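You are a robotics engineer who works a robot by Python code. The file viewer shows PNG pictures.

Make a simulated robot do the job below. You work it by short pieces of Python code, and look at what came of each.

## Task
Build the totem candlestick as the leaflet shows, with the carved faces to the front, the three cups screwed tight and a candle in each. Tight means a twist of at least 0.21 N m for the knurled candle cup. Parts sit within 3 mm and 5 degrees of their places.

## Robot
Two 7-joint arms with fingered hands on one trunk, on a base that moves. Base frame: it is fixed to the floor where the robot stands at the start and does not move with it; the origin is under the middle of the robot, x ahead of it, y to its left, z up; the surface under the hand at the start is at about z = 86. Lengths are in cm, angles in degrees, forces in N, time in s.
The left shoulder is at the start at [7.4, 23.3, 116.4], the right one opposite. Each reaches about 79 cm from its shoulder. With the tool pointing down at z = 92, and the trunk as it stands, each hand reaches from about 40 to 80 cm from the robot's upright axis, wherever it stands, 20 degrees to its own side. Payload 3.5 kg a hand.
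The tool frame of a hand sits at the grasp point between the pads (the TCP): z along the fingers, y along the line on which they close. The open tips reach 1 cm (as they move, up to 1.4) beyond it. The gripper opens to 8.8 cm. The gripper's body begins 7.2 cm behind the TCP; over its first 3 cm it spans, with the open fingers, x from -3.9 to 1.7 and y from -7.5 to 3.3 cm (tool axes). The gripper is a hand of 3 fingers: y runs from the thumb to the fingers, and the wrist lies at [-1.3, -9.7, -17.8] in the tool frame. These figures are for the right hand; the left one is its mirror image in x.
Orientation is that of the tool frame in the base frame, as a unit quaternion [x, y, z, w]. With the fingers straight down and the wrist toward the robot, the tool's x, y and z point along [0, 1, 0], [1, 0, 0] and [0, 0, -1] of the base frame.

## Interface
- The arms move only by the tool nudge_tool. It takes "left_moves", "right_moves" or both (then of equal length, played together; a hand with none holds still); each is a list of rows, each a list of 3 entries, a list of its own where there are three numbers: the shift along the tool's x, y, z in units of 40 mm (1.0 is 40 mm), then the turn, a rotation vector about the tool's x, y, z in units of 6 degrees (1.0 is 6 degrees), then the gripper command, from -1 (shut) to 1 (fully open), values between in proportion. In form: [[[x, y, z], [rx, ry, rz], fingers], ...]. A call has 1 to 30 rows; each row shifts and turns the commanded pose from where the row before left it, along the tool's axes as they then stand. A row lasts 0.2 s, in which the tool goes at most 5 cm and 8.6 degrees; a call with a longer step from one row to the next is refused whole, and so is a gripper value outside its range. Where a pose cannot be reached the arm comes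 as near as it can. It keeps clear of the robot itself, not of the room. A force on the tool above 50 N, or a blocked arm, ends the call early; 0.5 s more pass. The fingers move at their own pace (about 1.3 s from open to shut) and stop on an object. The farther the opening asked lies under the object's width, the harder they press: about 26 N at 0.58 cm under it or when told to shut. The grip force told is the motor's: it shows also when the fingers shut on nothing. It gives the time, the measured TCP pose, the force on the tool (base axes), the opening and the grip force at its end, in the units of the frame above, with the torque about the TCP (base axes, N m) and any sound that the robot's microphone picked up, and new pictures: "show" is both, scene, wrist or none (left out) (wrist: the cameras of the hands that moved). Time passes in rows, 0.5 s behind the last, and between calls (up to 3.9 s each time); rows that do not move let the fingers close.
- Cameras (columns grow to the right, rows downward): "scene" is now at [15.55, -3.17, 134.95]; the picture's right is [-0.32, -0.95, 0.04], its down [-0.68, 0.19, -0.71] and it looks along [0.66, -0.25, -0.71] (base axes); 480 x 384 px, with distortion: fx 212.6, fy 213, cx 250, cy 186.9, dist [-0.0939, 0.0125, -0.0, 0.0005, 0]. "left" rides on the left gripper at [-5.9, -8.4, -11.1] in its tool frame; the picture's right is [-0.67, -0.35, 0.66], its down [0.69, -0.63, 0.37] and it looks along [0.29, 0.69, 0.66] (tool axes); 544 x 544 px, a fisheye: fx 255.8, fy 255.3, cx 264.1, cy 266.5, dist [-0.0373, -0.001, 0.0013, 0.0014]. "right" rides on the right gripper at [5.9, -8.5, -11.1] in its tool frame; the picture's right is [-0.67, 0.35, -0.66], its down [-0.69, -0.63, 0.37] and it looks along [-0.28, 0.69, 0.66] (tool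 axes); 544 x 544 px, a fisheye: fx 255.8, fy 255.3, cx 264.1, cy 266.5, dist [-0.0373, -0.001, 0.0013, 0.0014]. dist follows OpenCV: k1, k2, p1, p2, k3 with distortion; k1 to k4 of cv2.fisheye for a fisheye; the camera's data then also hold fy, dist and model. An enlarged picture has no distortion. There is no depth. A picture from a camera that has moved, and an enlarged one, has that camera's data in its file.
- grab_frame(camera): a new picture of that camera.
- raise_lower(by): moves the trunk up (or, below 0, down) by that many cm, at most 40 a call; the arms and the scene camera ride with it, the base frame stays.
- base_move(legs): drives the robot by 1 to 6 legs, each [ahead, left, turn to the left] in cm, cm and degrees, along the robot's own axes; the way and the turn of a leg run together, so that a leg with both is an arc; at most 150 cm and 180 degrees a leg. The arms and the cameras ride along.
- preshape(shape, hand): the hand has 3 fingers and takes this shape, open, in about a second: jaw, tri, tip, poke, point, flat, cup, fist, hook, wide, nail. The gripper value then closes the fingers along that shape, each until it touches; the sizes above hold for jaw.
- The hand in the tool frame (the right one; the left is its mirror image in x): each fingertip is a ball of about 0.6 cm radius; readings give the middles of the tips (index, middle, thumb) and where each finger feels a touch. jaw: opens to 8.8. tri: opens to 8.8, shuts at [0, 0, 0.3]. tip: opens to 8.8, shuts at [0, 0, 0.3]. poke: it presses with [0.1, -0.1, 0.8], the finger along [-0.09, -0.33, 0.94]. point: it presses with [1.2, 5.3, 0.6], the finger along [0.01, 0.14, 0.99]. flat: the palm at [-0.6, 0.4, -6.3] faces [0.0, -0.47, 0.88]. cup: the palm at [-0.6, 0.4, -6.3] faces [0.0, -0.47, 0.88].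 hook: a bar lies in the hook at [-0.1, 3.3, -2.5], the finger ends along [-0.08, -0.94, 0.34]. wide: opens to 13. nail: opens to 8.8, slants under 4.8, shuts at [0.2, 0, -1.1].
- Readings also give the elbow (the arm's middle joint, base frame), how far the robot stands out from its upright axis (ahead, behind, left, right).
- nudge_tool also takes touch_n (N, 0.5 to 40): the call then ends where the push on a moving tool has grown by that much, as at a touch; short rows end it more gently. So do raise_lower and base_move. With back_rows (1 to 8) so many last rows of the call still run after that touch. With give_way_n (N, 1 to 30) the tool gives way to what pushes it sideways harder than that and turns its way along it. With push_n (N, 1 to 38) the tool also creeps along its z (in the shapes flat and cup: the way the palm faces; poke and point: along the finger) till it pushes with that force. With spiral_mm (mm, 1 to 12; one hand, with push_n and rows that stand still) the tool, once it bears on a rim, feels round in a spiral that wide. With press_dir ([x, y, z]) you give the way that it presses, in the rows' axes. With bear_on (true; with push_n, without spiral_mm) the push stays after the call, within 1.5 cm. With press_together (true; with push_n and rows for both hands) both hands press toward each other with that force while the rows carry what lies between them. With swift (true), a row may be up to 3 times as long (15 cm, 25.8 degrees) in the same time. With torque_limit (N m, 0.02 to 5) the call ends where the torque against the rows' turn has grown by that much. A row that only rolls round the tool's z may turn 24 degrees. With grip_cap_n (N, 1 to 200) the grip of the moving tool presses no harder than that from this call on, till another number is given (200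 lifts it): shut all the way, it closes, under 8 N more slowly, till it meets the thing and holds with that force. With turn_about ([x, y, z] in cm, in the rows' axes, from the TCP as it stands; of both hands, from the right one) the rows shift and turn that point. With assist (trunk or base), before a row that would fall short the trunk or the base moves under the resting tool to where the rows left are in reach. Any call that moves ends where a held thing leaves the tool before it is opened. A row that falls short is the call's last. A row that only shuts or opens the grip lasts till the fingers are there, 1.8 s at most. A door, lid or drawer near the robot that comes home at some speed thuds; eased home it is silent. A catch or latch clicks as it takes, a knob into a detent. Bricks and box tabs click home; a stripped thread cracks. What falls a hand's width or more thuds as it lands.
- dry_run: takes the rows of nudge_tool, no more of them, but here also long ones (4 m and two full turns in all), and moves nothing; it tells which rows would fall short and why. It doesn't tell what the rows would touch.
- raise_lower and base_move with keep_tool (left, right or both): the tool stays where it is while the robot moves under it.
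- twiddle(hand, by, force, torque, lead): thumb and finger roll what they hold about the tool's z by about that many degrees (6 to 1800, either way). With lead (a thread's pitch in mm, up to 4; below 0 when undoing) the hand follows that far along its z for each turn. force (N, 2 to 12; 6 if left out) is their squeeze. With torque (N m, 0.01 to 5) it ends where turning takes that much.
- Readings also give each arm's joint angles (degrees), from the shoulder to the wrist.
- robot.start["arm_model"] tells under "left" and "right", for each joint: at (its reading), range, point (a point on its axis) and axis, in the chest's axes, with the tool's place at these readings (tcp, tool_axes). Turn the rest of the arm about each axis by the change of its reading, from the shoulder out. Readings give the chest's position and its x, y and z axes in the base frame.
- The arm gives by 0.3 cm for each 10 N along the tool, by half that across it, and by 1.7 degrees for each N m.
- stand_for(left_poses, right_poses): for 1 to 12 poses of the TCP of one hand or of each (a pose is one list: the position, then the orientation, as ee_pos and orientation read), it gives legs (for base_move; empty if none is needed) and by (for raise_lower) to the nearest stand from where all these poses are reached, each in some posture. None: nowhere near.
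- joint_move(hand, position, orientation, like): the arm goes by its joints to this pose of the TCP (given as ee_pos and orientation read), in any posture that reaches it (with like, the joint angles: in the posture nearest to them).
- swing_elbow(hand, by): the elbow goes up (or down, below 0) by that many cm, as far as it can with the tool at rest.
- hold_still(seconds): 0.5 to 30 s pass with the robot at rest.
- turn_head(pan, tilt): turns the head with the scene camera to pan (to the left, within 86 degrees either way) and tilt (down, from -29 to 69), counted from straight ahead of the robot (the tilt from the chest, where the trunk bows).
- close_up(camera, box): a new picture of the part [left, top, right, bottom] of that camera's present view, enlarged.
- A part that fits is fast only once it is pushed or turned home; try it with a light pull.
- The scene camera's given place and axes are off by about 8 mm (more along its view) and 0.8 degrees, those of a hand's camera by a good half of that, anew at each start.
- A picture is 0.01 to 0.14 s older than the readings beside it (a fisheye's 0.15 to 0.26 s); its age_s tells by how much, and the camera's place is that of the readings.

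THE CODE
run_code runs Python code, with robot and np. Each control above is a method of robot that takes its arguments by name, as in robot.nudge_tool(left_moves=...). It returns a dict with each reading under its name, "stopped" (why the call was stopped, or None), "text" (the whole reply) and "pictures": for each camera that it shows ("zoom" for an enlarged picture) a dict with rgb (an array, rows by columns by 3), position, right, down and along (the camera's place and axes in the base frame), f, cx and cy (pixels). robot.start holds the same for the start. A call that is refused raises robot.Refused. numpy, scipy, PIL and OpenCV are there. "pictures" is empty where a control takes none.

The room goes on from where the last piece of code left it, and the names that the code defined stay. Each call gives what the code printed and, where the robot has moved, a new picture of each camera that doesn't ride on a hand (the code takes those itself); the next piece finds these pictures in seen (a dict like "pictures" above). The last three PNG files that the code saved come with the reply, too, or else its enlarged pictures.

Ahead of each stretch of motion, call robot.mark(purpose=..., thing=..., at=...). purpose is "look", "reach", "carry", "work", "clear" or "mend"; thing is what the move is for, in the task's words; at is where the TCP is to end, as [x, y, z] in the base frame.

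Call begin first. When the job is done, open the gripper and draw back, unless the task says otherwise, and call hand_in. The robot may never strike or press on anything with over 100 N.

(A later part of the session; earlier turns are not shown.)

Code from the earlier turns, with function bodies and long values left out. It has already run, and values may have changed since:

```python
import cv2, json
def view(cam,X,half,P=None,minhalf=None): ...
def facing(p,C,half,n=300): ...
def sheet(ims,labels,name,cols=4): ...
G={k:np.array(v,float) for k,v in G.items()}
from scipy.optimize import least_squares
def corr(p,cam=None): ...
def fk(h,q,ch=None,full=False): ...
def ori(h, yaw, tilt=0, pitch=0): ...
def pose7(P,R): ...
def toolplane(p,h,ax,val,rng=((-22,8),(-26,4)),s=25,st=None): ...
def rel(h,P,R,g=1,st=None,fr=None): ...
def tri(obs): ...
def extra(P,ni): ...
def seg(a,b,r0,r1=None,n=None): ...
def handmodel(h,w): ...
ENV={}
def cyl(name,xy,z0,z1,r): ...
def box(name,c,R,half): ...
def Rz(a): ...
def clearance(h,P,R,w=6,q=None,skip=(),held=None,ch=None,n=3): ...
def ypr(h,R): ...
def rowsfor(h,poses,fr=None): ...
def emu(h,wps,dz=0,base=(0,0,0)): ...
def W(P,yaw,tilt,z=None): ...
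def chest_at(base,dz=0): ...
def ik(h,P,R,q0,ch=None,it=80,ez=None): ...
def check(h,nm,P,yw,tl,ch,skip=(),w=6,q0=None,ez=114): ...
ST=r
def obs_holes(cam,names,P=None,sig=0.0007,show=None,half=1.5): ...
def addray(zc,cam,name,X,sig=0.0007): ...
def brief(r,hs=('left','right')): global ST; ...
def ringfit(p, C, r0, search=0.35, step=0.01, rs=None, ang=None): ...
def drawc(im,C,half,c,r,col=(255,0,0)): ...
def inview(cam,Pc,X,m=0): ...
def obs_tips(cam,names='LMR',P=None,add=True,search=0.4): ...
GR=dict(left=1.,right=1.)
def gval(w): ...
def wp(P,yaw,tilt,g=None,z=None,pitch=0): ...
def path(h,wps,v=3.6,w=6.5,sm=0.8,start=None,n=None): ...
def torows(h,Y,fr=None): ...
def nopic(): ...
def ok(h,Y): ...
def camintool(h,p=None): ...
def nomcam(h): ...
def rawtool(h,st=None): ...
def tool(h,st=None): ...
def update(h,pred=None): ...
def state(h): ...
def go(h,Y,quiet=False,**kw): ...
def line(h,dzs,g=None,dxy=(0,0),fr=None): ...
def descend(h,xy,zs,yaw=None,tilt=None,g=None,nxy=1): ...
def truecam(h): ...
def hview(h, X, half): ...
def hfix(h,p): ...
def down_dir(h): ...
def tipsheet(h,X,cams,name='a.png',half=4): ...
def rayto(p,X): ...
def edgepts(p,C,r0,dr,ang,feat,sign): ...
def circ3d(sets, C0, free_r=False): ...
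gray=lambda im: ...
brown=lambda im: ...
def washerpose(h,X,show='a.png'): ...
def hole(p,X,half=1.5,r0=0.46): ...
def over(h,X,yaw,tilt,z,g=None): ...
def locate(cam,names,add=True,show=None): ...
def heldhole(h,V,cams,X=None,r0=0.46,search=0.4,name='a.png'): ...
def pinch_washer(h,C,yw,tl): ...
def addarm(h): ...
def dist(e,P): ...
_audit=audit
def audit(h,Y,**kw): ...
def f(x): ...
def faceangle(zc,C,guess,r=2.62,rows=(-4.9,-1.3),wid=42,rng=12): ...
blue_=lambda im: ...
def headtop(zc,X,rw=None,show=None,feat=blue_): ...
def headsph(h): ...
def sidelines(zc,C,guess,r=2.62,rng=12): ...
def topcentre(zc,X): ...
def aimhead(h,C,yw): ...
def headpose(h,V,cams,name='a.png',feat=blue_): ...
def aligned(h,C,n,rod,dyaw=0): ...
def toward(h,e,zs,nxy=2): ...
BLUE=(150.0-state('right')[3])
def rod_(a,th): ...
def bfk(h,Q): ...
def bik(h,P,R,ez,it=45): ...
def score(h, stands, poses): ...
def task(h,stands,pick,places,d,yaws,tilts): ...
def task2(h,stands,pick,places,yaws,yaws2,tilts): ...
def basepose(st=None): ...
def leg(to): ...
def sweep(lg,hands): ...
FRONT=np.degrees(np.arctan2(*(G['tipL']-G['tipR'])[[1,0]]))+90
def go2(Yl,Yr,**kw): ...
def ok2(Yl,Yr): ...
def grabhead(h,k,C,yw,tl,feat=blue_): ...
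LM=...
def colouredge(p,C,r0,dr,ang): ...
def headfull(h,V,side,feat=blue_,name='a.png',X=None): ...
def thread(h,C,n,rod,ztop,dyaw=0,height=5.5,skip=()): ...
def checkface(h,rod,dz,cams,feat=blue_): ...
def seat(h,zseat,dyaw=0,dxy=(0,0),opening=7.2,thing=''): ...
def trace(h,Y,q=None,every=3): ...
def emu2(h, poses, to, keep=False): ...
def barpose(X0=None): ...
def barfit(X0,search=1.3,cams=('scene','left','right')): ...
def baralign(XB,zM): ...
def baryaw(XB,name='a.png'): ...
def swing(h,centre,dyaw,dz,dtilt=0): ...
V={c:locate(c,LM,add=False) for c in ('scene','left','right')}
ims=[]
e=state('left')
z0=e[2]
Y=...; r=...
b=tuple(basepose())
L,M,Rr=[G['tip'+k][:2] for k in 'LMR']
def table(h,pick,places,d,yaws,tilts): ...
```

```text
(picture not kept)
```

```python
def pad(Y,N,before=0,h=None):
    s=state(h); Y=np.r_[np.tile(s,(before,1)),Y] if before else Y
    return np.r_[Y,np.tile(Y[-1],(N-len(Y),1))] if len(Y)<N else Y
def mutual(Yl,Yr,heldr=None,heldl=None):
    ql=np.array(ST['left_joint angles']); qr=np.array(ST['right_joint angles']); best=(99,)
    def sph(h,y,q,held):
        R=ori(h,*y[3:6]); pts=fk(h,q,None,True)[2]; S=[np.c_[v[:,:3]@R.T+y[:3],v[:,3]] for v in list(handmodel(h,6).values())+([held] if held is not None else [])]
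        return np.concatenate(S+[seg(pts[3],y[:3]+R@np.array([-1.3 if h=='right' else 1.3,-9.7,-17.8]),5,4.5)])
    for i,(a,b) in enumerate(zip(Yl,Yr)):
        ql=ik('left',a[:3],ori('left',*a[3:6]),ql,it=15)[0]; qr=ik('right',b[:3],ori('right',*b[3:6]),qr,it=15)[0]
        A,B=sph('left',a,ql,heldl),sph('right',b,qr,heldr); d=(np.linalg.norm(A[:,None,:3]-B[None,:,:3],axis=2)-A[:,None,3]-B[None,:,3]).min(); best=min(best,(round(d,1),i))
    print('arms apart',best); return best[0]
s=state('left')
Yl=path('left',[wp(s[:3]+[0,0.6,4],s[3],6.5),wp(s[:3]+[0.5,1.5,11],s[3],8),wp([52,-14,107],-8,12,gval(7.2)),wp(G['red1']+[-5,2,0],-10,15,z=101),wp(G['red1'],-10,15,z=95.5)],v=3.6)
ywp=FRONT-BLUE
Yr=path('right',[over('right',G['tipM']+[-6,-7,0],ywp-2,30,115),over('right',G['tipM'],ywp,30,114.3)],v=2.8,sm=1.0)
N=max(len(Yl),len(Yr)+7); Yl=pad(Yl,N,0,'left'); Yr=pad(Yr,N,N-len(Yr),'right')
ENV.pop('left arm',None); ENV.pop('right arm',None)
_audit('left',Yl,skip=('bar',),dry=False); _audit('right',Yr,w=5,held=headsph('right'),dry=False)
robot.mark(purpose='carry',thing='blue head for the middle rod',at=[*map(float,G['tipM'][:2]),99.8])
if mutual(Yl,Yr,headsph('right'))>4 and ok2(Yl,Yr):
    r=go2(Yl,Yr)
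    LM=['tipL','tipM','tipR','yellow','red1','red2','pan2','pan1','pan3']
    V={c:locate(c,LM) for c in ('scene','right')}
    C,n,zs_=headfull('right',V,['scene']); print(G['tipM']-(C-5.5*n))
    Cm=C-3.4*n+[0,0,3.4]; print(sidelines(zs_['scene'],Cm,FRONT-90),FRONT-90)
```

```text
left 20 rows; end q [ 113.   61. -124.   90.   80.  -46.  120.] e 0.0 elbow [ 60.  24. 127.] [(1.9, 'fing', 'stackM', 0), (2.3, 'body', 'rodL', 0), (2.8, 'body', 'rodM', 0), (2.8, 'fing', 'stackL', 0), (3.1, 'fing', 'red1', 17), (3.6, 'fing', 'rodL', 5)]
right 20 rows; end q [ 74.  56. -28.  90. 132. -98.  49.] e 0.0 elbow [  4. -36. 114.] [(2.0, 'held', 'rodM', 19), (5.4, 'fing', 'rodM', 18), (8.5, 'held', 'rodR', 13), (9.2, 'body', 'rodM', 19), (10.3, 'held', 'rodL', 19), (10.5, 'fing', 'rodR', 13)]
arms apart (np.float64(15.6), 0)
t 326.3 stopped: None
  > left joints allow a turn about the tool's z of: [40.0, -90.0]
  > right joints allow a turn about the tool's z of: [100.0, -50.0]
left [75.58 -7.37 95.69] ypr [-9.91 14.92 -0.07] F [-0.1, -0.4, 0.3] T [-0.01, -0.01, -0.01] w 7.28 0.0 q [86.5, 66.6, -83.0, 90.7, 76.4, -69.3, 114.2] elb [61.49, 27.84, 118.82]
right [ 38.42 -28.65 114.36] ypr [-4.32 29.86  0.14] F [0.6, 0.6, -1.9] T [0.02, -0.03, -0.01] w 4.61 14.3 q [83.8, 66.5, -48.1, 92.4, 138.7, -80.9, 39.3] elb [0.82, -35.59, 119.46]
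    {'right_touch': [[0.43, 2.54, 0.32], [-0.93, 2.32, 0.35], [-0.03, -2.89, 0.29]]}
chest [11.09, 15.45, 115.34] base [10.02, 16.57, -43.3] trunk [-22.9, 22.5]
   est left [75.65 -7.31 95.6 ] off [-0.02 -0.06  0.1 ]
   est right [ 38.42 -28.79 114.3 ] off [-0.04  0.19  0.  ]
scene located by [('tipL', 0.01), ('tipR', 0.01), ('yellow', 0.0), ('red2', 0.01), ('pan2', 0.0), ('pan1', 0.01), ('pan3', 0.01)] shift [ 0.02 -0.03  0.01] [ 0.01  0.   -0.  ]
right located by [('tipL', 0.01), ('tipR', 0.01)] shift [0.06 0.07 0.09] [ 0.02 -0.03  0.03]
hand only [ 38.37 -28.33 115.85] [-0.17 -2.96] 87
top [ 38.37 -28.33 115.85] tilt [-0.13 -2.95] rim [0.   0.04] 0.0038 bottom [ 38.38 -28.04 110.36] in tool [ 1.17 -0.09 -1.12]
[-0.04 -0.71 -1.99]
(np.float64(83.3), np.float64(9.25), np.float64(-0.79)) 85.50677184876088
at 326 s; pictures: scene, a.png
```

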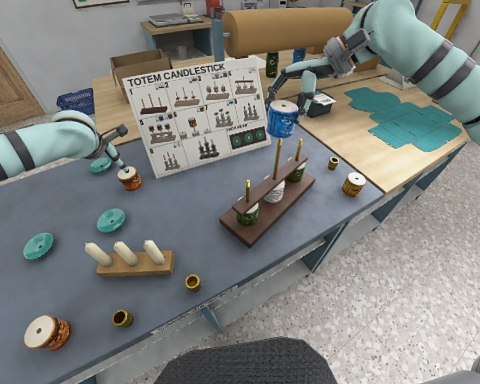

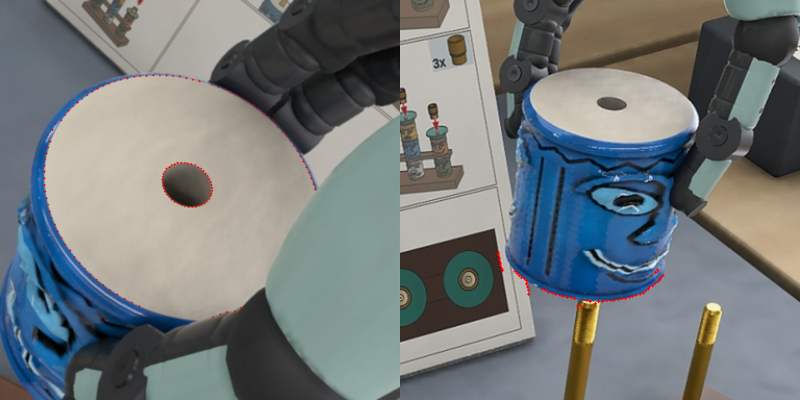

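```python
dz_=C[2]-aligned('right',C,n,G['tipM'])[2]
zseat=thread('right',C,n,'tipM',101.42,2.0,skip=('bar',))
if zseat: checkface('right','tipM',dz_,['scene'])
```

```text
aligned [ 38.41 -29.29 114.33  -2.24  26.97   0.02  -1.  ]
t 329.2 stopped: stopped in row 10 (right hand): the force on the tool changed by as much as was asked; the commanded pose now lies on the row's line, as far along as the tool got
  > right joints allow a turn about the tool's z of: [120.0, -50.0]
  > stopped in row 10 (right hand): the force on the tool changed by as much as was asked; the commanded pose now lies on the row's line, as far along as the tool got
right [ 38.35 -29.07 110.68] ypr [-2.39 26.99 -0.09] F [0.2, 0.6, 0.4] T [-0.02, 0.03, 0.01] w 4.63 13.8 q [79.8, 65.8, -48.2, 94.0, 134.6, -78.8, 35.0] elb [0.58, -35.46, 117.72]
    {'right_touch': [[0.46, 2.46, 0.29], [-0.86, 2.22, 0.37], [0.0, -2.93, 0.33]]}
chest [11.07, 15.46, 115.33] base [10.02, 16.57, -43.3] trunk [-23.1, 22.4]
   est [ 38.39 -29.06 110.66] off target [-0.01  0.23  0.41] [-0.15 -0.02 -0.04]
at 329 s; pictures: scene
```

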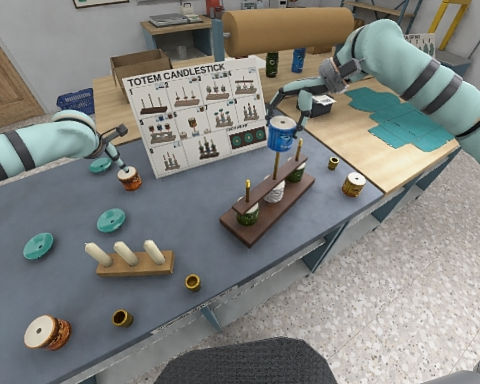

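```python
V={c:locate(c,LM,add=False) for c in ('scene','right')}
C,n,zs_=headfull('right',V,['scene']); print(G['tipM']-(C-5.5*n))
Cm=C-3.4*n+[0,0,3.4]; print(sidelines(zs_['scene'],Cm,FRONT-90),FRONT-90)
```

```text
scene located by [('tipL', 0.01), ('tipR', 0.01), ('yellow', 0.0), ('red2', 0.01), ('pan2', 0.0), ('pan1', 0.01), ('pan3', 0.01)] shift [ 0.02 -0.04  0.01] [ 0.01  0.   -0.  ]
right located by [('tipL', 0.0), ('tipR', 0.0)] shift [-0.05  0.02  0.06] [ 0.01  0.01 -0.  ]
hand only [ 38.29 -28.68 112.22] [ 0.15 -0.33] 87
top [ 38.3  -28.68 112.2 ] tilt [ 0.02 -0.34] rim [0.01 0.06] 0.0025 bottom [ 38.3  -28.65 106.7 ] in tool [ 1.03 -0.11 -1.21]
[ 0.04 -0.1   1.67]
(np.float64(84.7), np.float64(9.0), np.float64(-1.23)) 85.50677184876088
at 329 s; pictures: a.png
```

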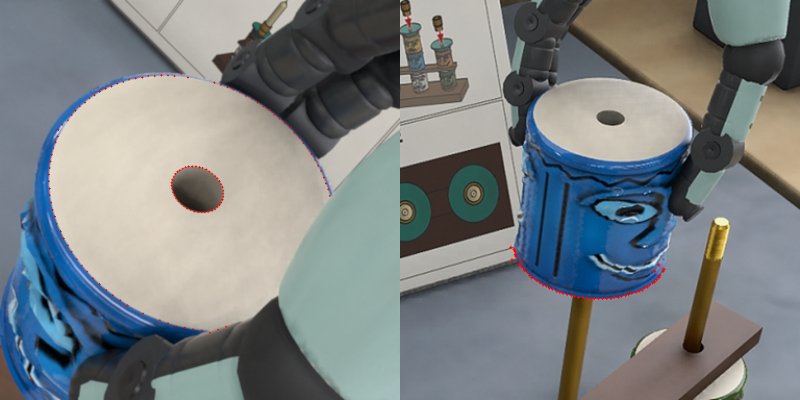

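```python
e=state('right'); zseat=e[2]-(C[2]-101.42); dz_=C[2]-e[2]; e[:2]+=[0.03,-0.04]; e[3]+=0.7
r=go('right',toward('right',e,e[2]-np.array([0.3,0.8,1.3,1.8,2.3,2.8,3.3,3.8,4.3,4.8]),nxy=1),touch_n=7)
if not r['stopped']:
    e2=e.copy(); e2[2]=zseat+0.6; Y=path('right',[e2],v=1.2,sm=1.0); audit('right',Y,skip=('bar','rodM','stackM'),w=5,dry=False)
    if ok('right',Y): r=go('right',Y)
    if not r['stopped']: checkface('right','tipM',dz_,['scene'])
```

```text
t 331.5 stopped: None
  > right joints allow a turn about the tool's z of: [120.0, -60.0]
right [ 38.42 -29.2  105.65] ypr [-1.53 27.09  0.12] F [-0.8, 0.1, -0.8] T [0.01, 0.03, -0.01] w 4.63 14.1 q [73.5, 64.5, -48.1, 95.3, 130.3, -74.4, 30.4] elb [0.06, -35.74, 115.38]
    {'right_touch': [[0.52, 2.5, 0.31], [-0.93, 2.28, 0.36], [-0.04, -2.87, 0.38]]}
chest [11.09, 15.44, 115.33] base [10.02, 16.57, -43.3] trunk [-23.1, 22.4]
   est [ 38.4  -29.16 105.74] off target [-0.03 -0.06 -0.12] [0.15 0.08 0.05]
right 8 rows; end q [ 67.  62. -49.  95. 125. -69.  26.] e 0.0 elbow [  0. -36. 112.] [(1.7, 'body', 'rodM', 5), (4.6, 'body', 'rodR', 7), (6.1, 'fing', 'rodR', 7), (6.8, 'cam', 'rodM', 7), (7.5, 'body', 'bar', 7), (7.8, 'fing', 'stackR', 7)]
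t 333.4 stopped: None
  > right joints allow a turn about the tool's z of: [130.0, -60.0]
right [ 38.47 -29.16 100.43] ypr [-1.46 26.66 -0.15] F [-0.2, 1.1, -1.7] T [0.0, 0.02, 0.02] w 4.62 13.2 q [67.3, 62.7, -48.5, 96.2, 124.4, -69.2, 26.3] elb [-0.36, -35.73, 112.32]
    {'right_touch': [[0.4, 2.49, 0.35], [-0.82, 2.3, 0.41], [0.02, -2.85, 0.23]]}
chest [11.09, 15.45, 115.34] base [10.02, 16.57, -43.3] trunk [-23.1, 22.4]
   est [ 38.45 -29.19 100.44] off target [ 0.03 -0.09 -0.04] [ 0.19 -0.16 -0.14]
scene located by [('tipL', 0.01), ('tipM', 0.01), ('yellow', 0.01), ('red2', 0.01), ('pan2', 0.0), ('pan1', 0.0), ('pan3', 0.01)] shift [ 0.01 -0.04  0.  ] [ 0.01 -0.   -0.01]
scene az 118 centre [-0.04  0.05] 2.56 lines err [np.float64(-0.7), np.float64(-1.0)] (np.float64(84.8), np.float64(9.0), np.float64(-1.49))
at 333 s; pictures: scene, a.png
```

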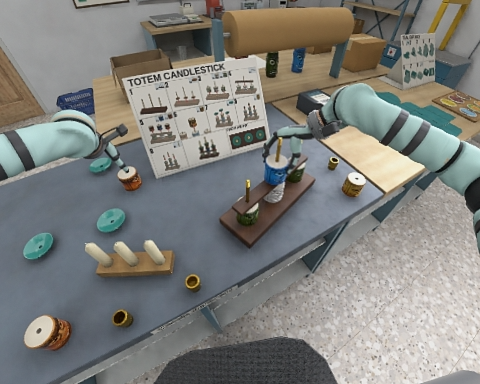

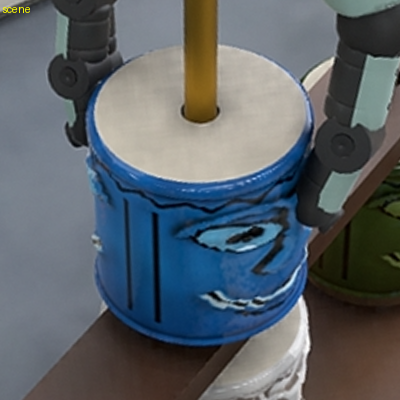

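```python
if seat('right',zseat,0.7,thing='blue head on the middle rod'):
    cyl('stackM',G['tipM'],88,101.5,2.85)
    zc=hview('left',G['red1'],3.5); C,rr,e=hole(zc,G['red1'],1.0); print(C-G['red1'],rr,e)
    robot.mark(purpose='reach',thing='red head for the left rod',at=[*map(float,C[:2]),89.9])
    print(grabhead('left','red1',C,-10,15))
    for to in [tuple(basepose()),(11,19,-34)]:
      for yw,tl in ((15,25),(30,15),(15,15),(0,28),(30,0)):
        print(np.round(to),yw,tl,emu2('right',[W([33,-33,112],0,25),W([36,-8,108],yw/2,tl),W(G['red2'],yw,tl,100),W(G['red2'],yw,tl,89.9)],to)[:150])
nopic()
```

```text
t 335.2 stopped: stopped in row 6 (right hand): the force on the tool changed by as much as was asked; the commanded pose now lies on the row's line, as far along as the tool got
  > right joints allow a turn about the tool's z of: [130.0, -60.0]
  > stopped in row 6 (right hand): the force on the tool changed by as much as was asked; the commanded pose now lies on the row's line, as far along as the tool got
right [ 38.43 -29.21  99.9 ] ypr [-0.95 26.74 -0.19] F [-0.6, -1.1, 0.5] T [0.03, 0.01, -0.01] w 4.59 14.5 q [66.8, 62.2, -48.5, 95.7, 124.5, -69.3, 25.3] elb [-0.11, -35.5, 112.08]
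    {'right_touch': [[0.4, 2.51, 0.31], [-0.75, 2.38, 0.29], [0.0, -2.92, 0.28]]}
chest [11.08, 15.45, 115.33] base [10.02, 16.57, -43.3] trunk [-23.1, 22.4]
   est [ 38.37 -29.18  99.91] off target [-0.09  0.01  0.59] [-0.1  -0.06 -0.02]
t 336.7 stopped: None
  > right joints allow a turn about the tool's z of: [130.0, -60.0]
right [ 38.31 -29.16  99.83] ypr [-0.95 26.74 -0.19] F [-0.8, -0.2, -0.4] T [-0.04, 0.01, -0.03] w 7.12 0.0 q [66.6, 62.4, -48.5, 95.9, 124.5, -69.1, 25.2] elb [-0.49, -35.63, 111.97]
    {'right_mean force': [0.22, -0.05, 0.19]}
chest [11.07, 15.46, 115.34] base [10.02, 16.57, -43.3] trunk [-23.1, 22.4]
   est [ 38.29 -29.18  99.86] off target [-0.08  0.   -0.06] [-0.03  0.01  0.03]
[-0.07 -0.01  0.  ] 0.46488266459336086 0.0005853921198523682
t 338.0 stopped: None
  > left joints allow a turn about the tool's z of: [40.0, -90.0]
left [75.76 -7.13 90.08] ypr [-9.91 14.92 -0.07] F [0.3, 0.0, -0.2] T [0.01, -0.03, 0.0] w 7.28 0.1 q [80.6, 63.6, -83.6, 88.2, 68.6, -64.4, 116.2] elb [61.93, 27.36, 115.75]
chest [11.08, 15.47, 115.34] base [10.02, 16.57, -43.3] trunk [-23.1, 22.4]
   est [75.74 -7.13 90.01] off target [0.02 0.01 0.11] [ 0.08 -0.08 -0.01]
t 340.0 stopped: None
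  > left joints allow a turn about the tool's z of: [40.0, -90.0]
left [75.77 -7.16 90.1 ] ypr [-9.91 14.92 -0.07] F [-0.5, 0.1, -0.1] T [0.02, -0.03, -0.02] w 4.75 14.2 q [80.6, 63.6, -83.6, 88.2, 68.6, -64.4, 116.2] elb [61.93, 27.36, 115.75]
    {'left_mean force': [-0.01, -0.01, 0.01], 'left_touch': [[-0.41, 2.44, 0.33], [0.75, 2.32, 0.46], [0.01, -3.01, 0.29]]}
chest [11.09, 15.46, 115.34] base [10.02, 16.57, -43.3] trunk [-23.1, 22.4]
   est [75.76 -7.14 90.06] off target [ 0.01 -0.01  0.05] [ 0.03 -0.02 -0.  ]
[75.58 -7.2  91.51] 0.467 0.0007 [-0.46 -0.16 -1.37]
True
[ 10.  16. -43.] 15 25 right hand would fall short: row 3, 4 (row 3: the arm would meet the robot's body; short by 1.9 cm and 0.0 degrees; no clear posture reaches the last 
[ 10.  16. -43.] 30 15 right hand would fall short: row 3, 4 (row 3: the arm would meet the robot's body; short by 3.8 cm and 1.0 degrees; no clear posture reaches the last 
[ 10.  16. -43.] 15 15 right hand would fall short: row 3, 4 (row 3: the arm would meet the other arm; short by 5.5 cm and 1.0 degrees; no clear posture reaches the last pos
[ 10.  16. -43.] 0 28 right hand would fall short: row 3, 4 (row 3: the arm would meet the other arm; short by 4.4 cm and 0.0 degrees; no clear posture reaches the last pos
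[ 10.  16. -43.] 30 0 right hand would fall short: row 3, 4 (row 3: the arm would meet the robot's body; short by 6.6 cm and 3.0 degrees; no clear posture reaches the last 
[ 11  19 -34] 15 25 every row is in reach
[ 11  19 -34] 30 15 every row is in reach
[ 11  19 -34] 15 15 every row is in reach
[ 11  19 -34] 0 28 every row is in reach
[ 11  19 -34] 30 0 every row is in reach
at 340 s; pictures: scene, none.png
```

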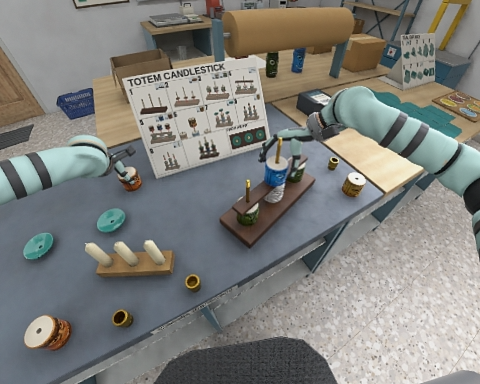

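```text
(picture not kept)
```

```python
def dry(h,poses):
    return robot.dry_run(**{h+'_moves':rowsfor(h,[(np.array(y[:3]),ori(h,*y[3:5]),GR[h]) for y in poses])})['text'].split('\n')[0][:170]
# the right hand is still at the rods, so judge the far rod by my own model too
for yw,tl in ((-45,28),(-35,35),(-60,20),(-60,28),(-25,35)):
    print(yw,tl,dry('left',[W([62,8,105],-25,20),W(G['red2'],yw,tl,102),W(G['red2'],yw,tl,89.9),W(G['red2'],yw,tl,104),W([48,0,110],yw-30,tl)]))
    Y=path('left',[wp([62,8,105],-25,20),wp(G['red2'],yw,tl,z=102),wp(G['red2'],yw,tl,z=89.9)]); audit('left',Y,dry=False,skip=('red2',),w=7)
Y=path('left',[wp([70,-8,104],-15,15),wp([50,-25,114],-50,15),wp(G['tipR'],-65,15,z=109),wp(G['tipR'],-65,15,z=99.8)]); ENV.pop('right arm'); _audit('left',Y,dry=False,skip=('rodR',),w=5)
```

```text
-45 28 every row is in reach
left 19 rows; end q [  87.  139. -132.  139.  145.  -14.  -38.] e 0.0 elbow [ 40.  56. 125.] [(1.3, 'body', 'red2', 18), (5.3, 'fing', 'can1', 7), (5.8, 'fing', 'pan2', 1), (6.7, 'body', 'table', 18), (7.8, 'fing', 'leaflet', 0), (8.1, 'fing', 'can2', 7)]
-35 35 left hand would fall short: row 5 (row 5: joint 1, 4 at its end (1 is at the shoulder); short by 21.6 cm and 24.0 degrees; another posture of the arm reaches the last pos
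left 19 rows; end q [  94.  145. -141.  138.  148.  -13.  -35.] e 0.0 elbow [ 37.  58. 123.] [(1.2, 'body', 'red2', 18), (5.3, 'fing', 'can1', 7), (5.8, 'fing', 'pan2', 1), (6.4, 'body', 'table', 18), (7.8, 'fing', 'leaflet', 0), (8.1, 'fing', 'can2', 7)]
-60 20 every row is in reach
left 19 rows; end q [  83.  136. -125.  139.  138.  -19.  -38.] e 0.0 elbow [ 42.  55. 126.] [(1.4, 'body', 'red2', 18), (5.3, 'fing', 'can1', 7), (5.8, 'fing', 'pan2', 1), (6.9, 'body', 'table', 18), (7.8, 'fing', 'leaflet', 0), (8.0, 'fing', 'rack', 18)]
-60 28 every row is in reach
left 19 rows; end q [  95.  137. -134.  133.  148.  -31.  -39.] e 0.0 elbow [ 41.  56. 123.] [(1.3, 'body', 'red2', 18), (5.3, 'fing', 'can1', 7), (5.8, 'fing', 'pan2', 1), (6.7, 'body', 'table', 18), (7.8, 'fing', 'leaflet', 0), (8.0, 'fing', 'rack', 18)]
-25 35 left hand would fall short: row 2, 3, 4, 5 (row 2: joint 1, 4 at its end (1 is at the shoulder); short by 10.5 cm and 7.0 degrees; another posture of the arm reaches the 
left 19 rows; end q [  91.  146. -142.  143.  144.   -0.  -34.] e 0.1 elbow [ 36.  58. 124.] [(1.2, 'body', 'red2', 18), (5.3, 'fing', 'can1', 7), (5.8, 'fing', 'pan2', 1), (6.4, 'body', 'table', 18), (7.8, 'fing', 'leaflet', 0), (8.1, 'fing', 'can2', 7)]
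left 23 rows; end q [103.   3. -74.  46.  91. -62.  69.] e 0.0 elbow [ 44.   1. 117.] [(0.0, 'body', 'rodM', 22), (2.1, 'body', 'rodR', 22), (2.8, 'fing', 'bar', 22), (3.0, 'fing', 'rodM', 16), (3.3, 'fing', 'stackM', 22), (3.5, 'body', 'stackM', 22)]
at 340 s; pictures: scene
```

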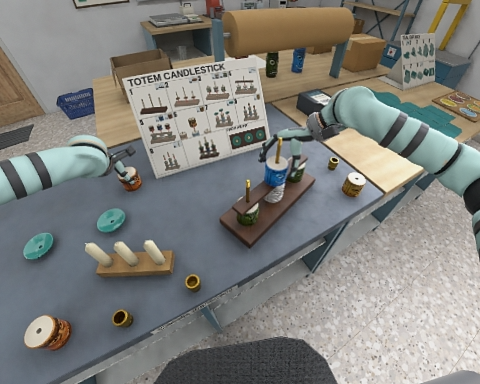

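```python
s=state('right'); ld=Rz(s[3]-90)[:,0]
Yr=path('right',[wp(s[:3]+ld*0.8+[0,0,3.5],s[3],27),wp(s[:3]+ld*3.5+[0,0,11],s[3],27),wp([26,-37,111],-8,27)],v=3.2)
ywp=state('left')[3]+FRONT-230.5; P=tool('left')[0]
Yl=path('left',[wp(P+[-2,0.5,9],-12,15),wp([58,-9,108.5],-40,15),over('left',G['tipL']+[4,2,0],ywp,15,109.5),over('left',G['tipL'],ywp,15,109)],v=3.0,sm=1.0)
N=max(len(Yl),len(Yr)); Yl=pad(Yl,N,0,'left'); Yr=pad(Yr,N,0,'right')
ENV.pop('left arm',None); ENV.pop('right arm',None)
_audit('left',Yl,w=5,held=headsph('left'),dry=False); _audit('right',Yr,skip=('stackM',),dry=False)
robot.mark(purpose='carry',thing='red head for the left rod',at=[*map(float,G['tipL'][:2]),99.9])
if mutual(Yl,Yr,None,headsph('left'))>4 and ok2(Yl,Yr):
    r=go2(Yl,Yr)
    LM=['tipL','tipM','tipR','yellow','red2','pan2','pan1','pan3']
    V={c:locate(c,LM) for c in ('scene','left','right')}
    C,n,zs_=headfull('left',V,['scene','right']); print(G['tipL']-(C-5.5*n))
    Cm=C-3.4*n+[0,0,3.4]; print(sidelines(zs_['scene'],Cm,FRONT-90),sidelines(zs_['right'],Cm,FRONT+90),FRONT-90)
```

```text
left 20 rows; end q [107.  45. -74. 111.  96. -75. 101.] e 0.0 elbow [ 57.  15. 126.] [(2.1, 'held', 'rodL', 18), (4.7, 'held', 'leaflet', 0), (5.7, 'held', 'stackM', 19), (5.8, 'fing', 'rodL', 19), (6.0, 'fing', 'rodM', 19), (6.7, 'held', 'rodM', 19)]
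right 20 rows; end q [ 63.  86. -37.  95. 148. -83.  23.] e 0.0 elbow [-10. -34. 119.] [(1.9, 'body', 'rodM', 0), (2.1, 'body', 'stackM', 0), (2.6, 'fing', 'rodM', 0), (4.2, 'fing', 'bar', 0), (4.5, 'body', 'rodR', 0), (6.0, 'fing', 'rodR', 0)]
arms apart (np.float64(16.8), 19)
t 344.5 stopped: None
  > left joints allow a turn about the tool's z of: [120.0, -90.0]
  > right joints allow a turn about the tool's z of: [120.0, -30.0]
left [ 39.23 -18.91 108.98] ypr [-64.95  15.05   0.05] F [0.3, 0.3, -0.5] T [-0.04, 0.01, 0.0] w 4.68 14.2 q [106.2, 45.6, -74.0, 111.6, 94.8, -74.9, 101.4] elb [57.52, 15.87, 125.88]
    {'left_touch': [[-0.43, 2.42, 0.32], [0.84, 2.31, 0.42], [0.01, -2.99, 0.32]]}
right [ 25.97 -37.03 110.96] ypr [-7.85 26.89  0.04] F [0.2, 0.4, 0.5] T [-0.02, 0.0, 0.04] w 7.11 0.1 q [63.8, 86.1, -38.8, 96.4, 147.9, -81.2, 22.1] elb [-11.06, -33.6, 119.55]
chest [10.83, 15.48, 115.95] base [10.02, 16.57, -43.3] trunk [-23.1, 22.4]
   est left [ 39.24 -18.95 109.  ] off [-0.03 -0.05 -0.  ]
   est right [ 25.99 -36.99 110.96] off [-0.01  0.01 -0.04]
scene located by [('tipM', 0.01), ('tipR', 0.01), ('yellow', 0.01), ('red2', 0.01), ('pan2', 0.01), ('pan1', 0.0), ('pan3', 0.01)] shift [ 0.03 -0.03 -0.01] [ 0.    0.   -0.01]
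left located by [('tipM', 0.01), ('tipR', 0.01), ('yellow', 0.03)] shift [ 0.14  0.25 -0.01] [ 0.16 -0.01 -0.05]
right located by [('tipM', 0.0), ('yellow', 0.01)] shift [-0.06 -0.03  0.03] [-0.04  0.02  0.01]
hand only [ 39.17 -18.49 110.62] [4.   0.21] 58
top [ 39.15 -18.48 110.64] tilt [4.28 0.07] rim [-0.04 -0.03] 0.0073 bottom [ 38.74 -18.49 105.16] in tool [-0.31 -0.46 -1.62]
[ 0.38 -0.3  -2.29]
(np.float64(86.2), np.float64(9.5), np.float64(-0.63)) (np.float64(258.8), np.float64(7.5), np.float64(-0.63)) 85.50677184876088
at 344 s; pictures: scene, a.png
```

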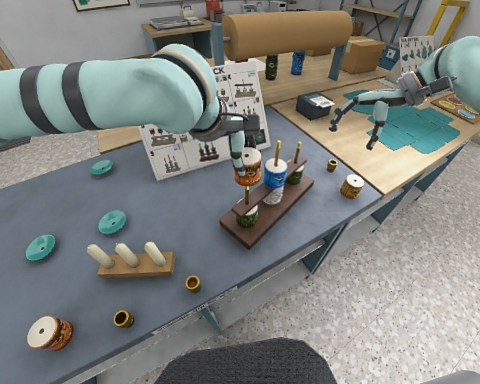

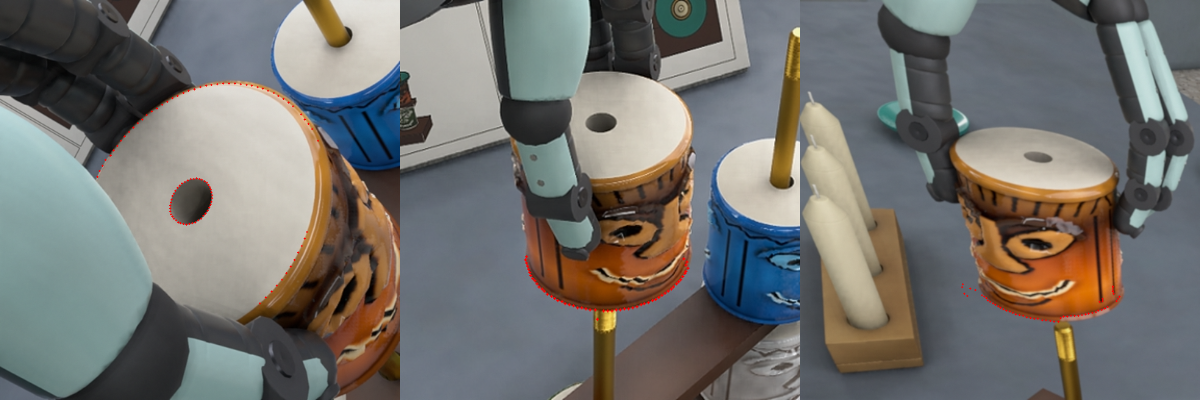

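```python
dz_=C[2]-aligned('left',C,n,G['tipL'])[2]
zseat=thread('left',C,n,'tipL',101.42,-0.5,skip=('bar',))
if zseat: checkface('left','tipL',dz_,['scene','right'])
```

```text
aligned [ 39.32 -19.25 109.01 -65.81  11.15  -1.81  -1.  ]
t 347.2 stopped: stopped in row 10 (left hand): the force on the tool changed by as much as was asked; the commanded pose now lies on the row's line, as far along as the tool got
  > left joints allow a turn about the tool's z of: [130.0, -90.0]
  > stopped in row 10 (left hand): the force on the tool changed by as much as was asked; the commanded pose now lies on the row's line, as far along as the tool got
left [ 39.1  -19.1  105.22] ypr [-65.81  11.39  -1.67] F [-1.0, 1.4, -0.4] T [0.03, 0.06, 0.01] w 4.72 14.2 q [103.9, 42.9, -77.2, 112.8, 87.1, -75.8, 104.2] elb [57.12, 14.82, 124.47]
    {'left_touch': [[-0.42, 2.45, 0.35], [0.79, 2.28, 0.42], [0.14, -3.09, 0.25]]}
chest [10.8, 15.53, 115.95] base [10.02, 16.57, -43.3] trunk [-23.6, 21.8]
   est [ 39.21 -19.14 105.23] off target [-0.11  0.11  0.59] [0.02 0.16 0.2 ]
at 347 s; pictures: scene
```

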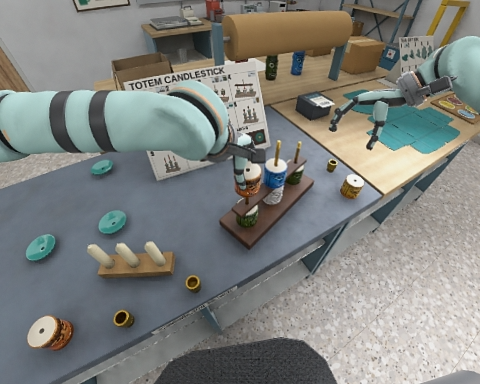

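```python
V={c:locate(c,LM,add=False) for c in ('scene','left','right')}
C,n,zs_=headfull('left',V,['scene','right']); print(G['tipL']-(C-5.5*n))
```

```text
scene located by [('tipM', 0.01), ('tipR', 0.01), ('yellow', 0.01), ('red2', 0.01), ('pan2', 0.01), ('pan1', 0.0), ('pan3', 0.01)] shift [ 0.03 -0.03 -0.  ] [ 0.    0.   -0.01]
left located by [('tipM', 0.0), ('tipR', 0.01), ('yellow', 0.01)] shift [-0.07  0.07  0.02] [-0.01  0.06 -0.07]
right located by [('tipM', 0.0), ('yellow', 0.01)] shift [-0.07 -0.04  0.04] [-0.04  0.03 -0.  ]
hand only [ 39.02 -18.84 106.76] [-0.72  0.18] 66
top [ 39.06 -18.87 106.7 ] tilt [-1.66  0.02] rim [0.01 0.02] 0.0051 bottom [ 39.22 -18.88 101.2 ] in tool [-0.32 -0.26 -1.45]
[-0.09  0.09  1.66]
at 347 s; pictures: a.png
```

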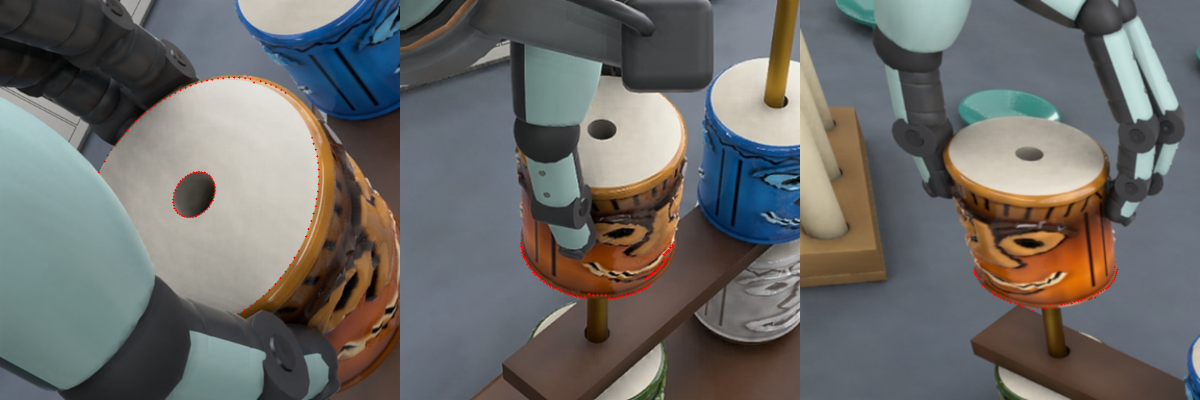

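```python
def goon(h,C,n,rod,ztop,dyaw=0,skip=()):
    s=state(h); e=aligned(h,C,n,G[rod],dyaw); e=s+0.8*(e-s); zseat=e[2]-(C[2]-ztop)
    zs=[z for z in e[2]-np.array([0,0.25,0.6,1.0,1.5,2.0,2.5,3.0,3.5,4.0,4.5,5.0]) if z>zseat+0.55]
    r=go(h,toward(h,e,zs,nxy=1),touch_n=7)
    if r['stopped']: return False
    if zs[-1]-zseat>1.2:
        e2=e.copy(); e2[2]=zseat+0.6; Y=path(h,[e2],v=1.2,sm=1.0); audit(h,Y,skip=('bar','rod'+rod[-1],'stack'+rod[-1])+tuple(skip),w=5,dry=False)
        if not ok(h,Y): return False
        if go(h,Y)['stopped']: return False
    return zseat
dz_=C[2]-tool('left')[0][2]
zseat=goon('left',C,n,'tipL',101.42)
if zseat: checkface('left','tipL',dz_,['scene','right'])
```

```text
t 348.6 stopped: stopped in row 4 (left hand): the force on the tool changed by as much as was asked; the commanded pose now lies on the row's line, as far along as the tool got
  > left joints allow a turn about the tool's z of: [130.0, -90.0]
  > stopped in row 4 (left hand): the force on the tool changed by as much as was asked; the commanded pose now lies on the row's line, as far along as the tool got
left [ 39.39 -19.05 105.24] ypr [-65.64  12.35  -1.21] F [-0.5, 0.0, 0.0] T [0.03, 0.0, -0.01] w 4.72 14.2 q [103.3, 43.4, -76.9, 112.8, 87.2, -74.8, 103.5] elb [57.42, 15.23, 123.9]
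    {'left_touch': [[-0.42, 2.36, 0.28], [0.82, 2.29, 0.41], [-0.06, -3.05, 0.26]]}
chest [10.78, 15.47, 116.01] base [10.02, 16.57, -43.3] trunk [-23.7, 21.8]
   est [ 39.37 -19.09 105.24] off target [ 0.14 -0.02  4.51] [-0.06 -0.15 -0.21]
at 349 s; pictures: scene
```

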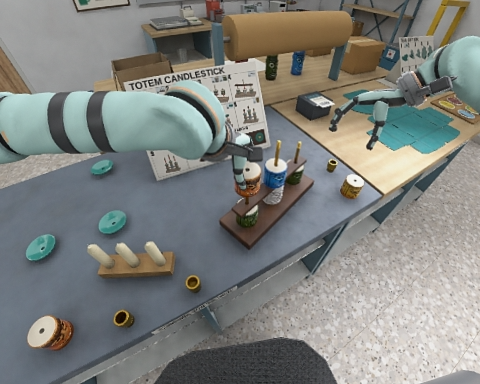

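```python
V={c:locate(c,LM,add=False) for c in ('scene','left','right')}
C,n,zs_=headfull('left',V,['scene','right']); print(G['tipL']-(C-5.5*n))
ims=[]
for c in ('scene','right'):
    X=np.r_[G['tipL'][:2],101.2]; im=np.ascontiguousarray(facing(V[c](X,4),X,4,600)[0]); cv2.line(im,(300,0),(300,600),(0,255,0),1); ims.append(im)
sheet(ims,['scene','right'],'b.png')
```

```text
scene located by [('tipM', 0.0), ('tipR', 0.01), ('yellow', 0.01), ('red2', 0.01), ('pan2', 0.01), ('pan1', 0.0), ('pan3', 0.02)] shift [ 0.04 -0.02 -0.  ] [ 0.    0.   -0.01]
left located by [('tipM', 0.0), ('tipR', 0.01), ('yellow', 0.01)] shift [ 0.06  0.09 -0.02] [0.04 0.   0.  ]
right located by [('tipM', 0.0), ('yellow', 0.0)] shift [-0.03 -0.07  0.01] [-0.04  0.01 -0.01]
hand only [ 39.14 -18.82 106.74] [0.09 0.23] 66
top [ 39.17 -18.85 106.7 ] tilt [-0.57  0.26] rim [0.   0.02] 0.0054 bottom [ 39.22 -18.87 101.2 ] in tool [-0.4  -0.27 -1.41]
[-0.1   0.09  1.67]
at 349 s; pictures: a.png, b.png
```

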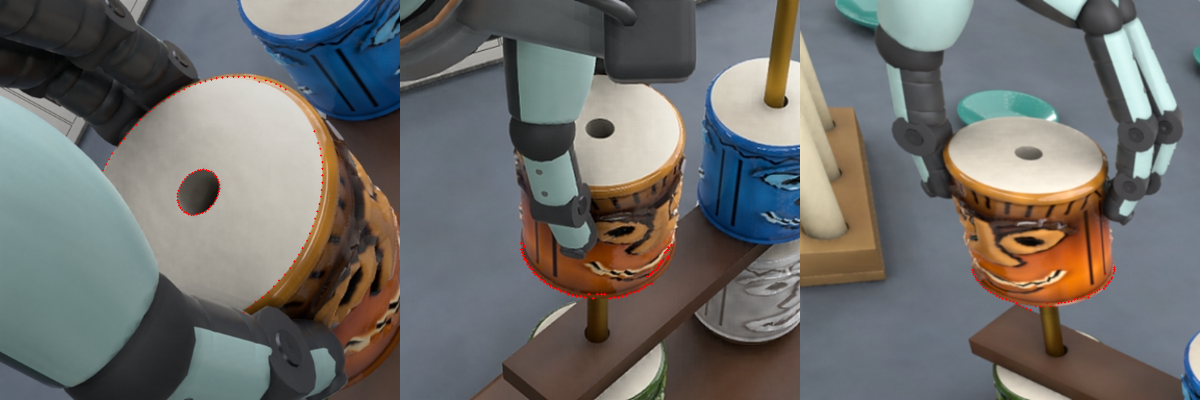

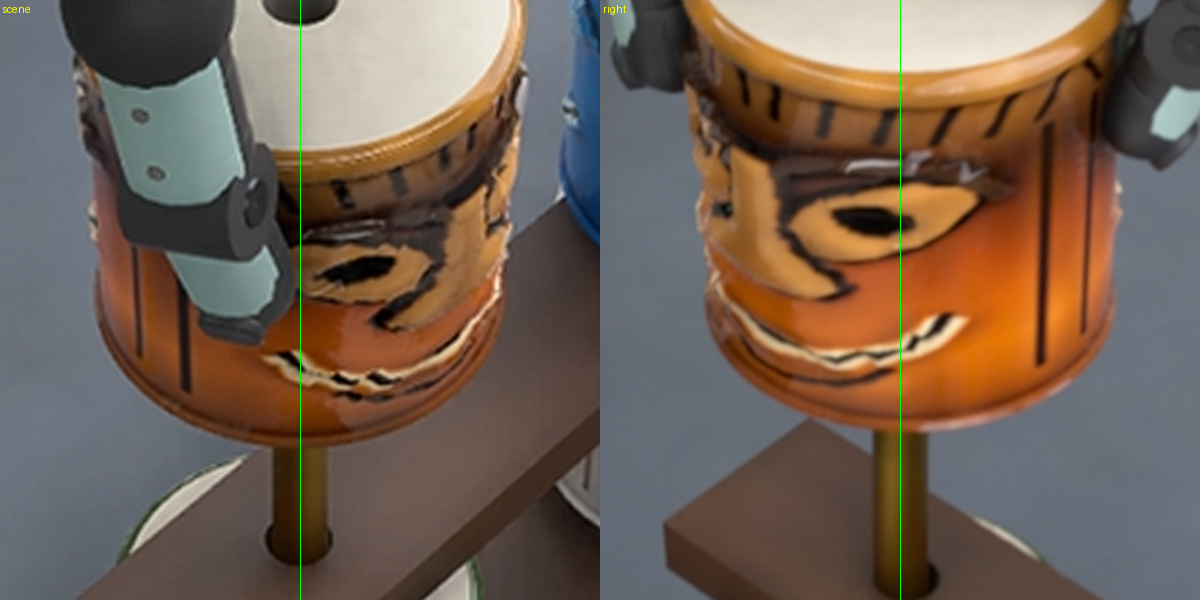

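```python
s=state('left'); e=s.copy(); e[:2]+=[-0.08,0.10]; zseat=s[2]-(C[2]-101.42); dz_=C[2]-s[2]
Y=toward('left',e,s[2]+np.array([0.2,0.2,0.05,-0.15,-0.4,-0.8,-1.3,-1.8,-2.3,-2.8,-3.3,-3.8,-4.3,-4.65]),nxy=2)
r=go('left',Y,touch_n=7)
if not r['stopped']: checkface('left','tipL',dz_,['scene','right'])
```

```text
t 351.7 stopped: None
  > left joints allow a turn about the tool's z of: [140.0, -90.0]
left [ 39.08 -19.07 100.52] ypr [-65.64  12.35  -1.21] F [2.1, 0.0, 0.4] T [0.03, 0.02, 0.0] w 4.75 13.9 q [98.0, 41.3, -79.3, 113.7, 78.6, -73.5, 106.3] elb [57.62, 14.4, 121.08]
    {'left_touch': [[-0.36, 2.37, 0.26], [0.69, 2.31, 0.28], [0.02, -3.08, 0.33]]}
chest [10.87, 15.51, 116.0] base [10.02, 16.57, -43.3] trunk [-23.7, 21.8]
   est [ 39.21 -19.01 100.55] off target [-0.07 -0.03 -0.04] [ 0.05 -0.01 -0.  ]
scene located by [('tipM', 0.01), ('tipR', 0.01), ('yellow', 0.01), ('red2', 0.01), ('pan2', 0.01), ('pan1', 0.0)] shift [ 0.02 -0.02 -0.01] [-0.   -0.01 -0.01]
right located by [('tipL', 0.0), ('tipM', 0.0), ('yellow', 0.01)] shift [-0.07 -0.04  0.06] [-0.04  0.02  0.01]
scene az 128 centre [-0.2   0.15] 2.49 lines err [np.float64(1.8), np.float64(0.6)] (np.float64(87.3), np.float64(8.5), np.float64(-0.58))
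right az 217 centre [0.12 0.21] 2.57 lines err [np.float64(-2.2), np.float64(1.8)] (np.float64(263.3), np.float64(9.25), np.float64(-0.98))
at 352 s; pictures: scene, a.png
```

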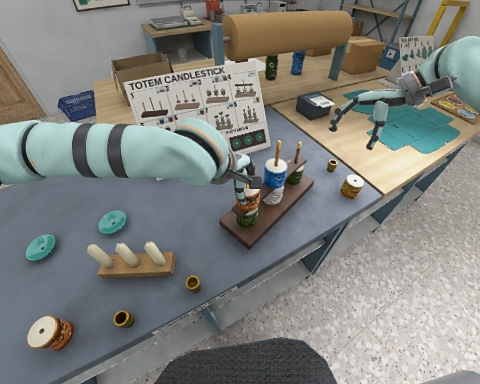

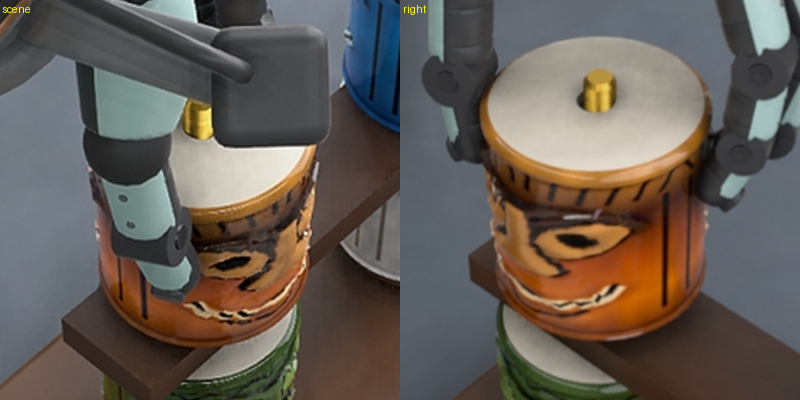

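```python
if seat('left',zseat,0,(0.05,0),thing='red head on the left rod'):
    cyl('stackL',G['tipL'],88,101.5,2.85)
V={c:locate(c,LM,add=False) for c in ('scene','right')}
ims=[]
for k in ('pan1','pan2','pan3'):
    zc=V['scene'](G[k]+[0,0,0.7],4.5); ims.append(facing(zc,G[k]+[0,0,0.7],4.5,450)[0])
    X=G[k]+[0,0,1.0]; az=np.degrees(np.arctan2(*(zc['position']-X)[[1,0]]))
    po,_=edgepts(zc,X,3.7,0.6,az+180+np.arange(-85,86,3),lambda im:im[...,1]-im[...,0],-1)
    o=zc['position']; d=po-o
    f=lambda x: np.hypot(*((o+d*((x[0]-o[2])/d[:,2])[:,None])[:,:2]-G[k][:2]).T)-x[1]
    s_=least_squares(f,[87.5,3.7],loss='cauchy',f_scale=0.02); print(k,s_.x,np.median(np.abs(s_.fun)))
zc=V['right'](G['pan2']+[0,0,0.7],4.5); ims.append(facing(zc,G['pan2']+[0,0,0.7],4.5,450)[0])
sheet(ims,['pan1','pan2','pan3','pan2 right'],'a.png',2)
```

```text
t 353.4 stopped: stopped in row 6 (left hand): the force on the tool changed by as much as was asked; the commanded pose now lies on the row's line, as far along as the tool got
  > left joints allow a turn about the tool's z of: [140.0, -90.0]
  > stopped in row 6 (left hand): the force on the tool changed by as much as was asked; the commanded pose now lies on the row's line, as far along as the tool got
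left [ 39.13 -19.02  99.87] ypr [-65.64  12.35  -1.21] F [-0.3, 0.0, 0.9] T [0.04, -0.03, 0.01] w 4.62 14.0 q [97.2, 41.2, -79.6, 113.7, 77.7, -73.2, 106.3] elb [57.77, 14.83, 120.48]
    {'left_touch': [[-0.4, 2.47, 0.35], [0.71, 2.24, 0.28], [-0.11, -3.01, 0.24]]}
chest [10.82, 15.5, 116.0] base [10.02, 16.57, -43.3] trunk [-23.6, 21.8]
   est [ 39.18 -19.04  99.89] off target [-0.09 -0.02  0.47] [ 0.02 -0.03  0.07]
t 355.1 stopped: None
  > left joints allow a turn about the tool's z of: [140.0, -90.0]
left [ 39.29 -18.94  99.96] ypr [-65.76  12.38  -1.34] F [0.2, 0.4, 0.2] T [-0.01, 0.02, 0.01] w 7.18 0.0 q [97.2, 41.4, -79.6, 114.0, 77.5, -73.2, 106.3] elb [57.85, 14.34, 120.5]
    {'left_mean force': [-0.01, -0.25, 0.31]}
chest [10.83, 15.51, 116.0] base [10.02, 16.57, -43.3] trunk [-23.6, 21.8]
   est [ 39.24 -19.    99.93] off target [0.06 0.04 0.04] [-0.04  0.03 -0.08]
scene located by [('tipM', 0.0), ('tipR', 0.01), ('yellow', 0.01), ('red2', 0.01), ('pan2', 0.01), ('pan1', 0.0)] shift [ 0.02 -0.02 -0.  ] [-0.   -0.01 -0.01]
right located by [('tipL', 0.0), ('tipM', 0.01), ('yellow', 0.01)] shift [-0.05 -0.02  0.06] [-0.05  0.02  0.01]
pan1 [87.42  3.69] 0.006709493872847361
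pan2 [87.43  3.69] 0.008672708454906086
pan3 [87.54  3.77] 0.23979865932040356
at 355 s; pictures: scene, a.png
```

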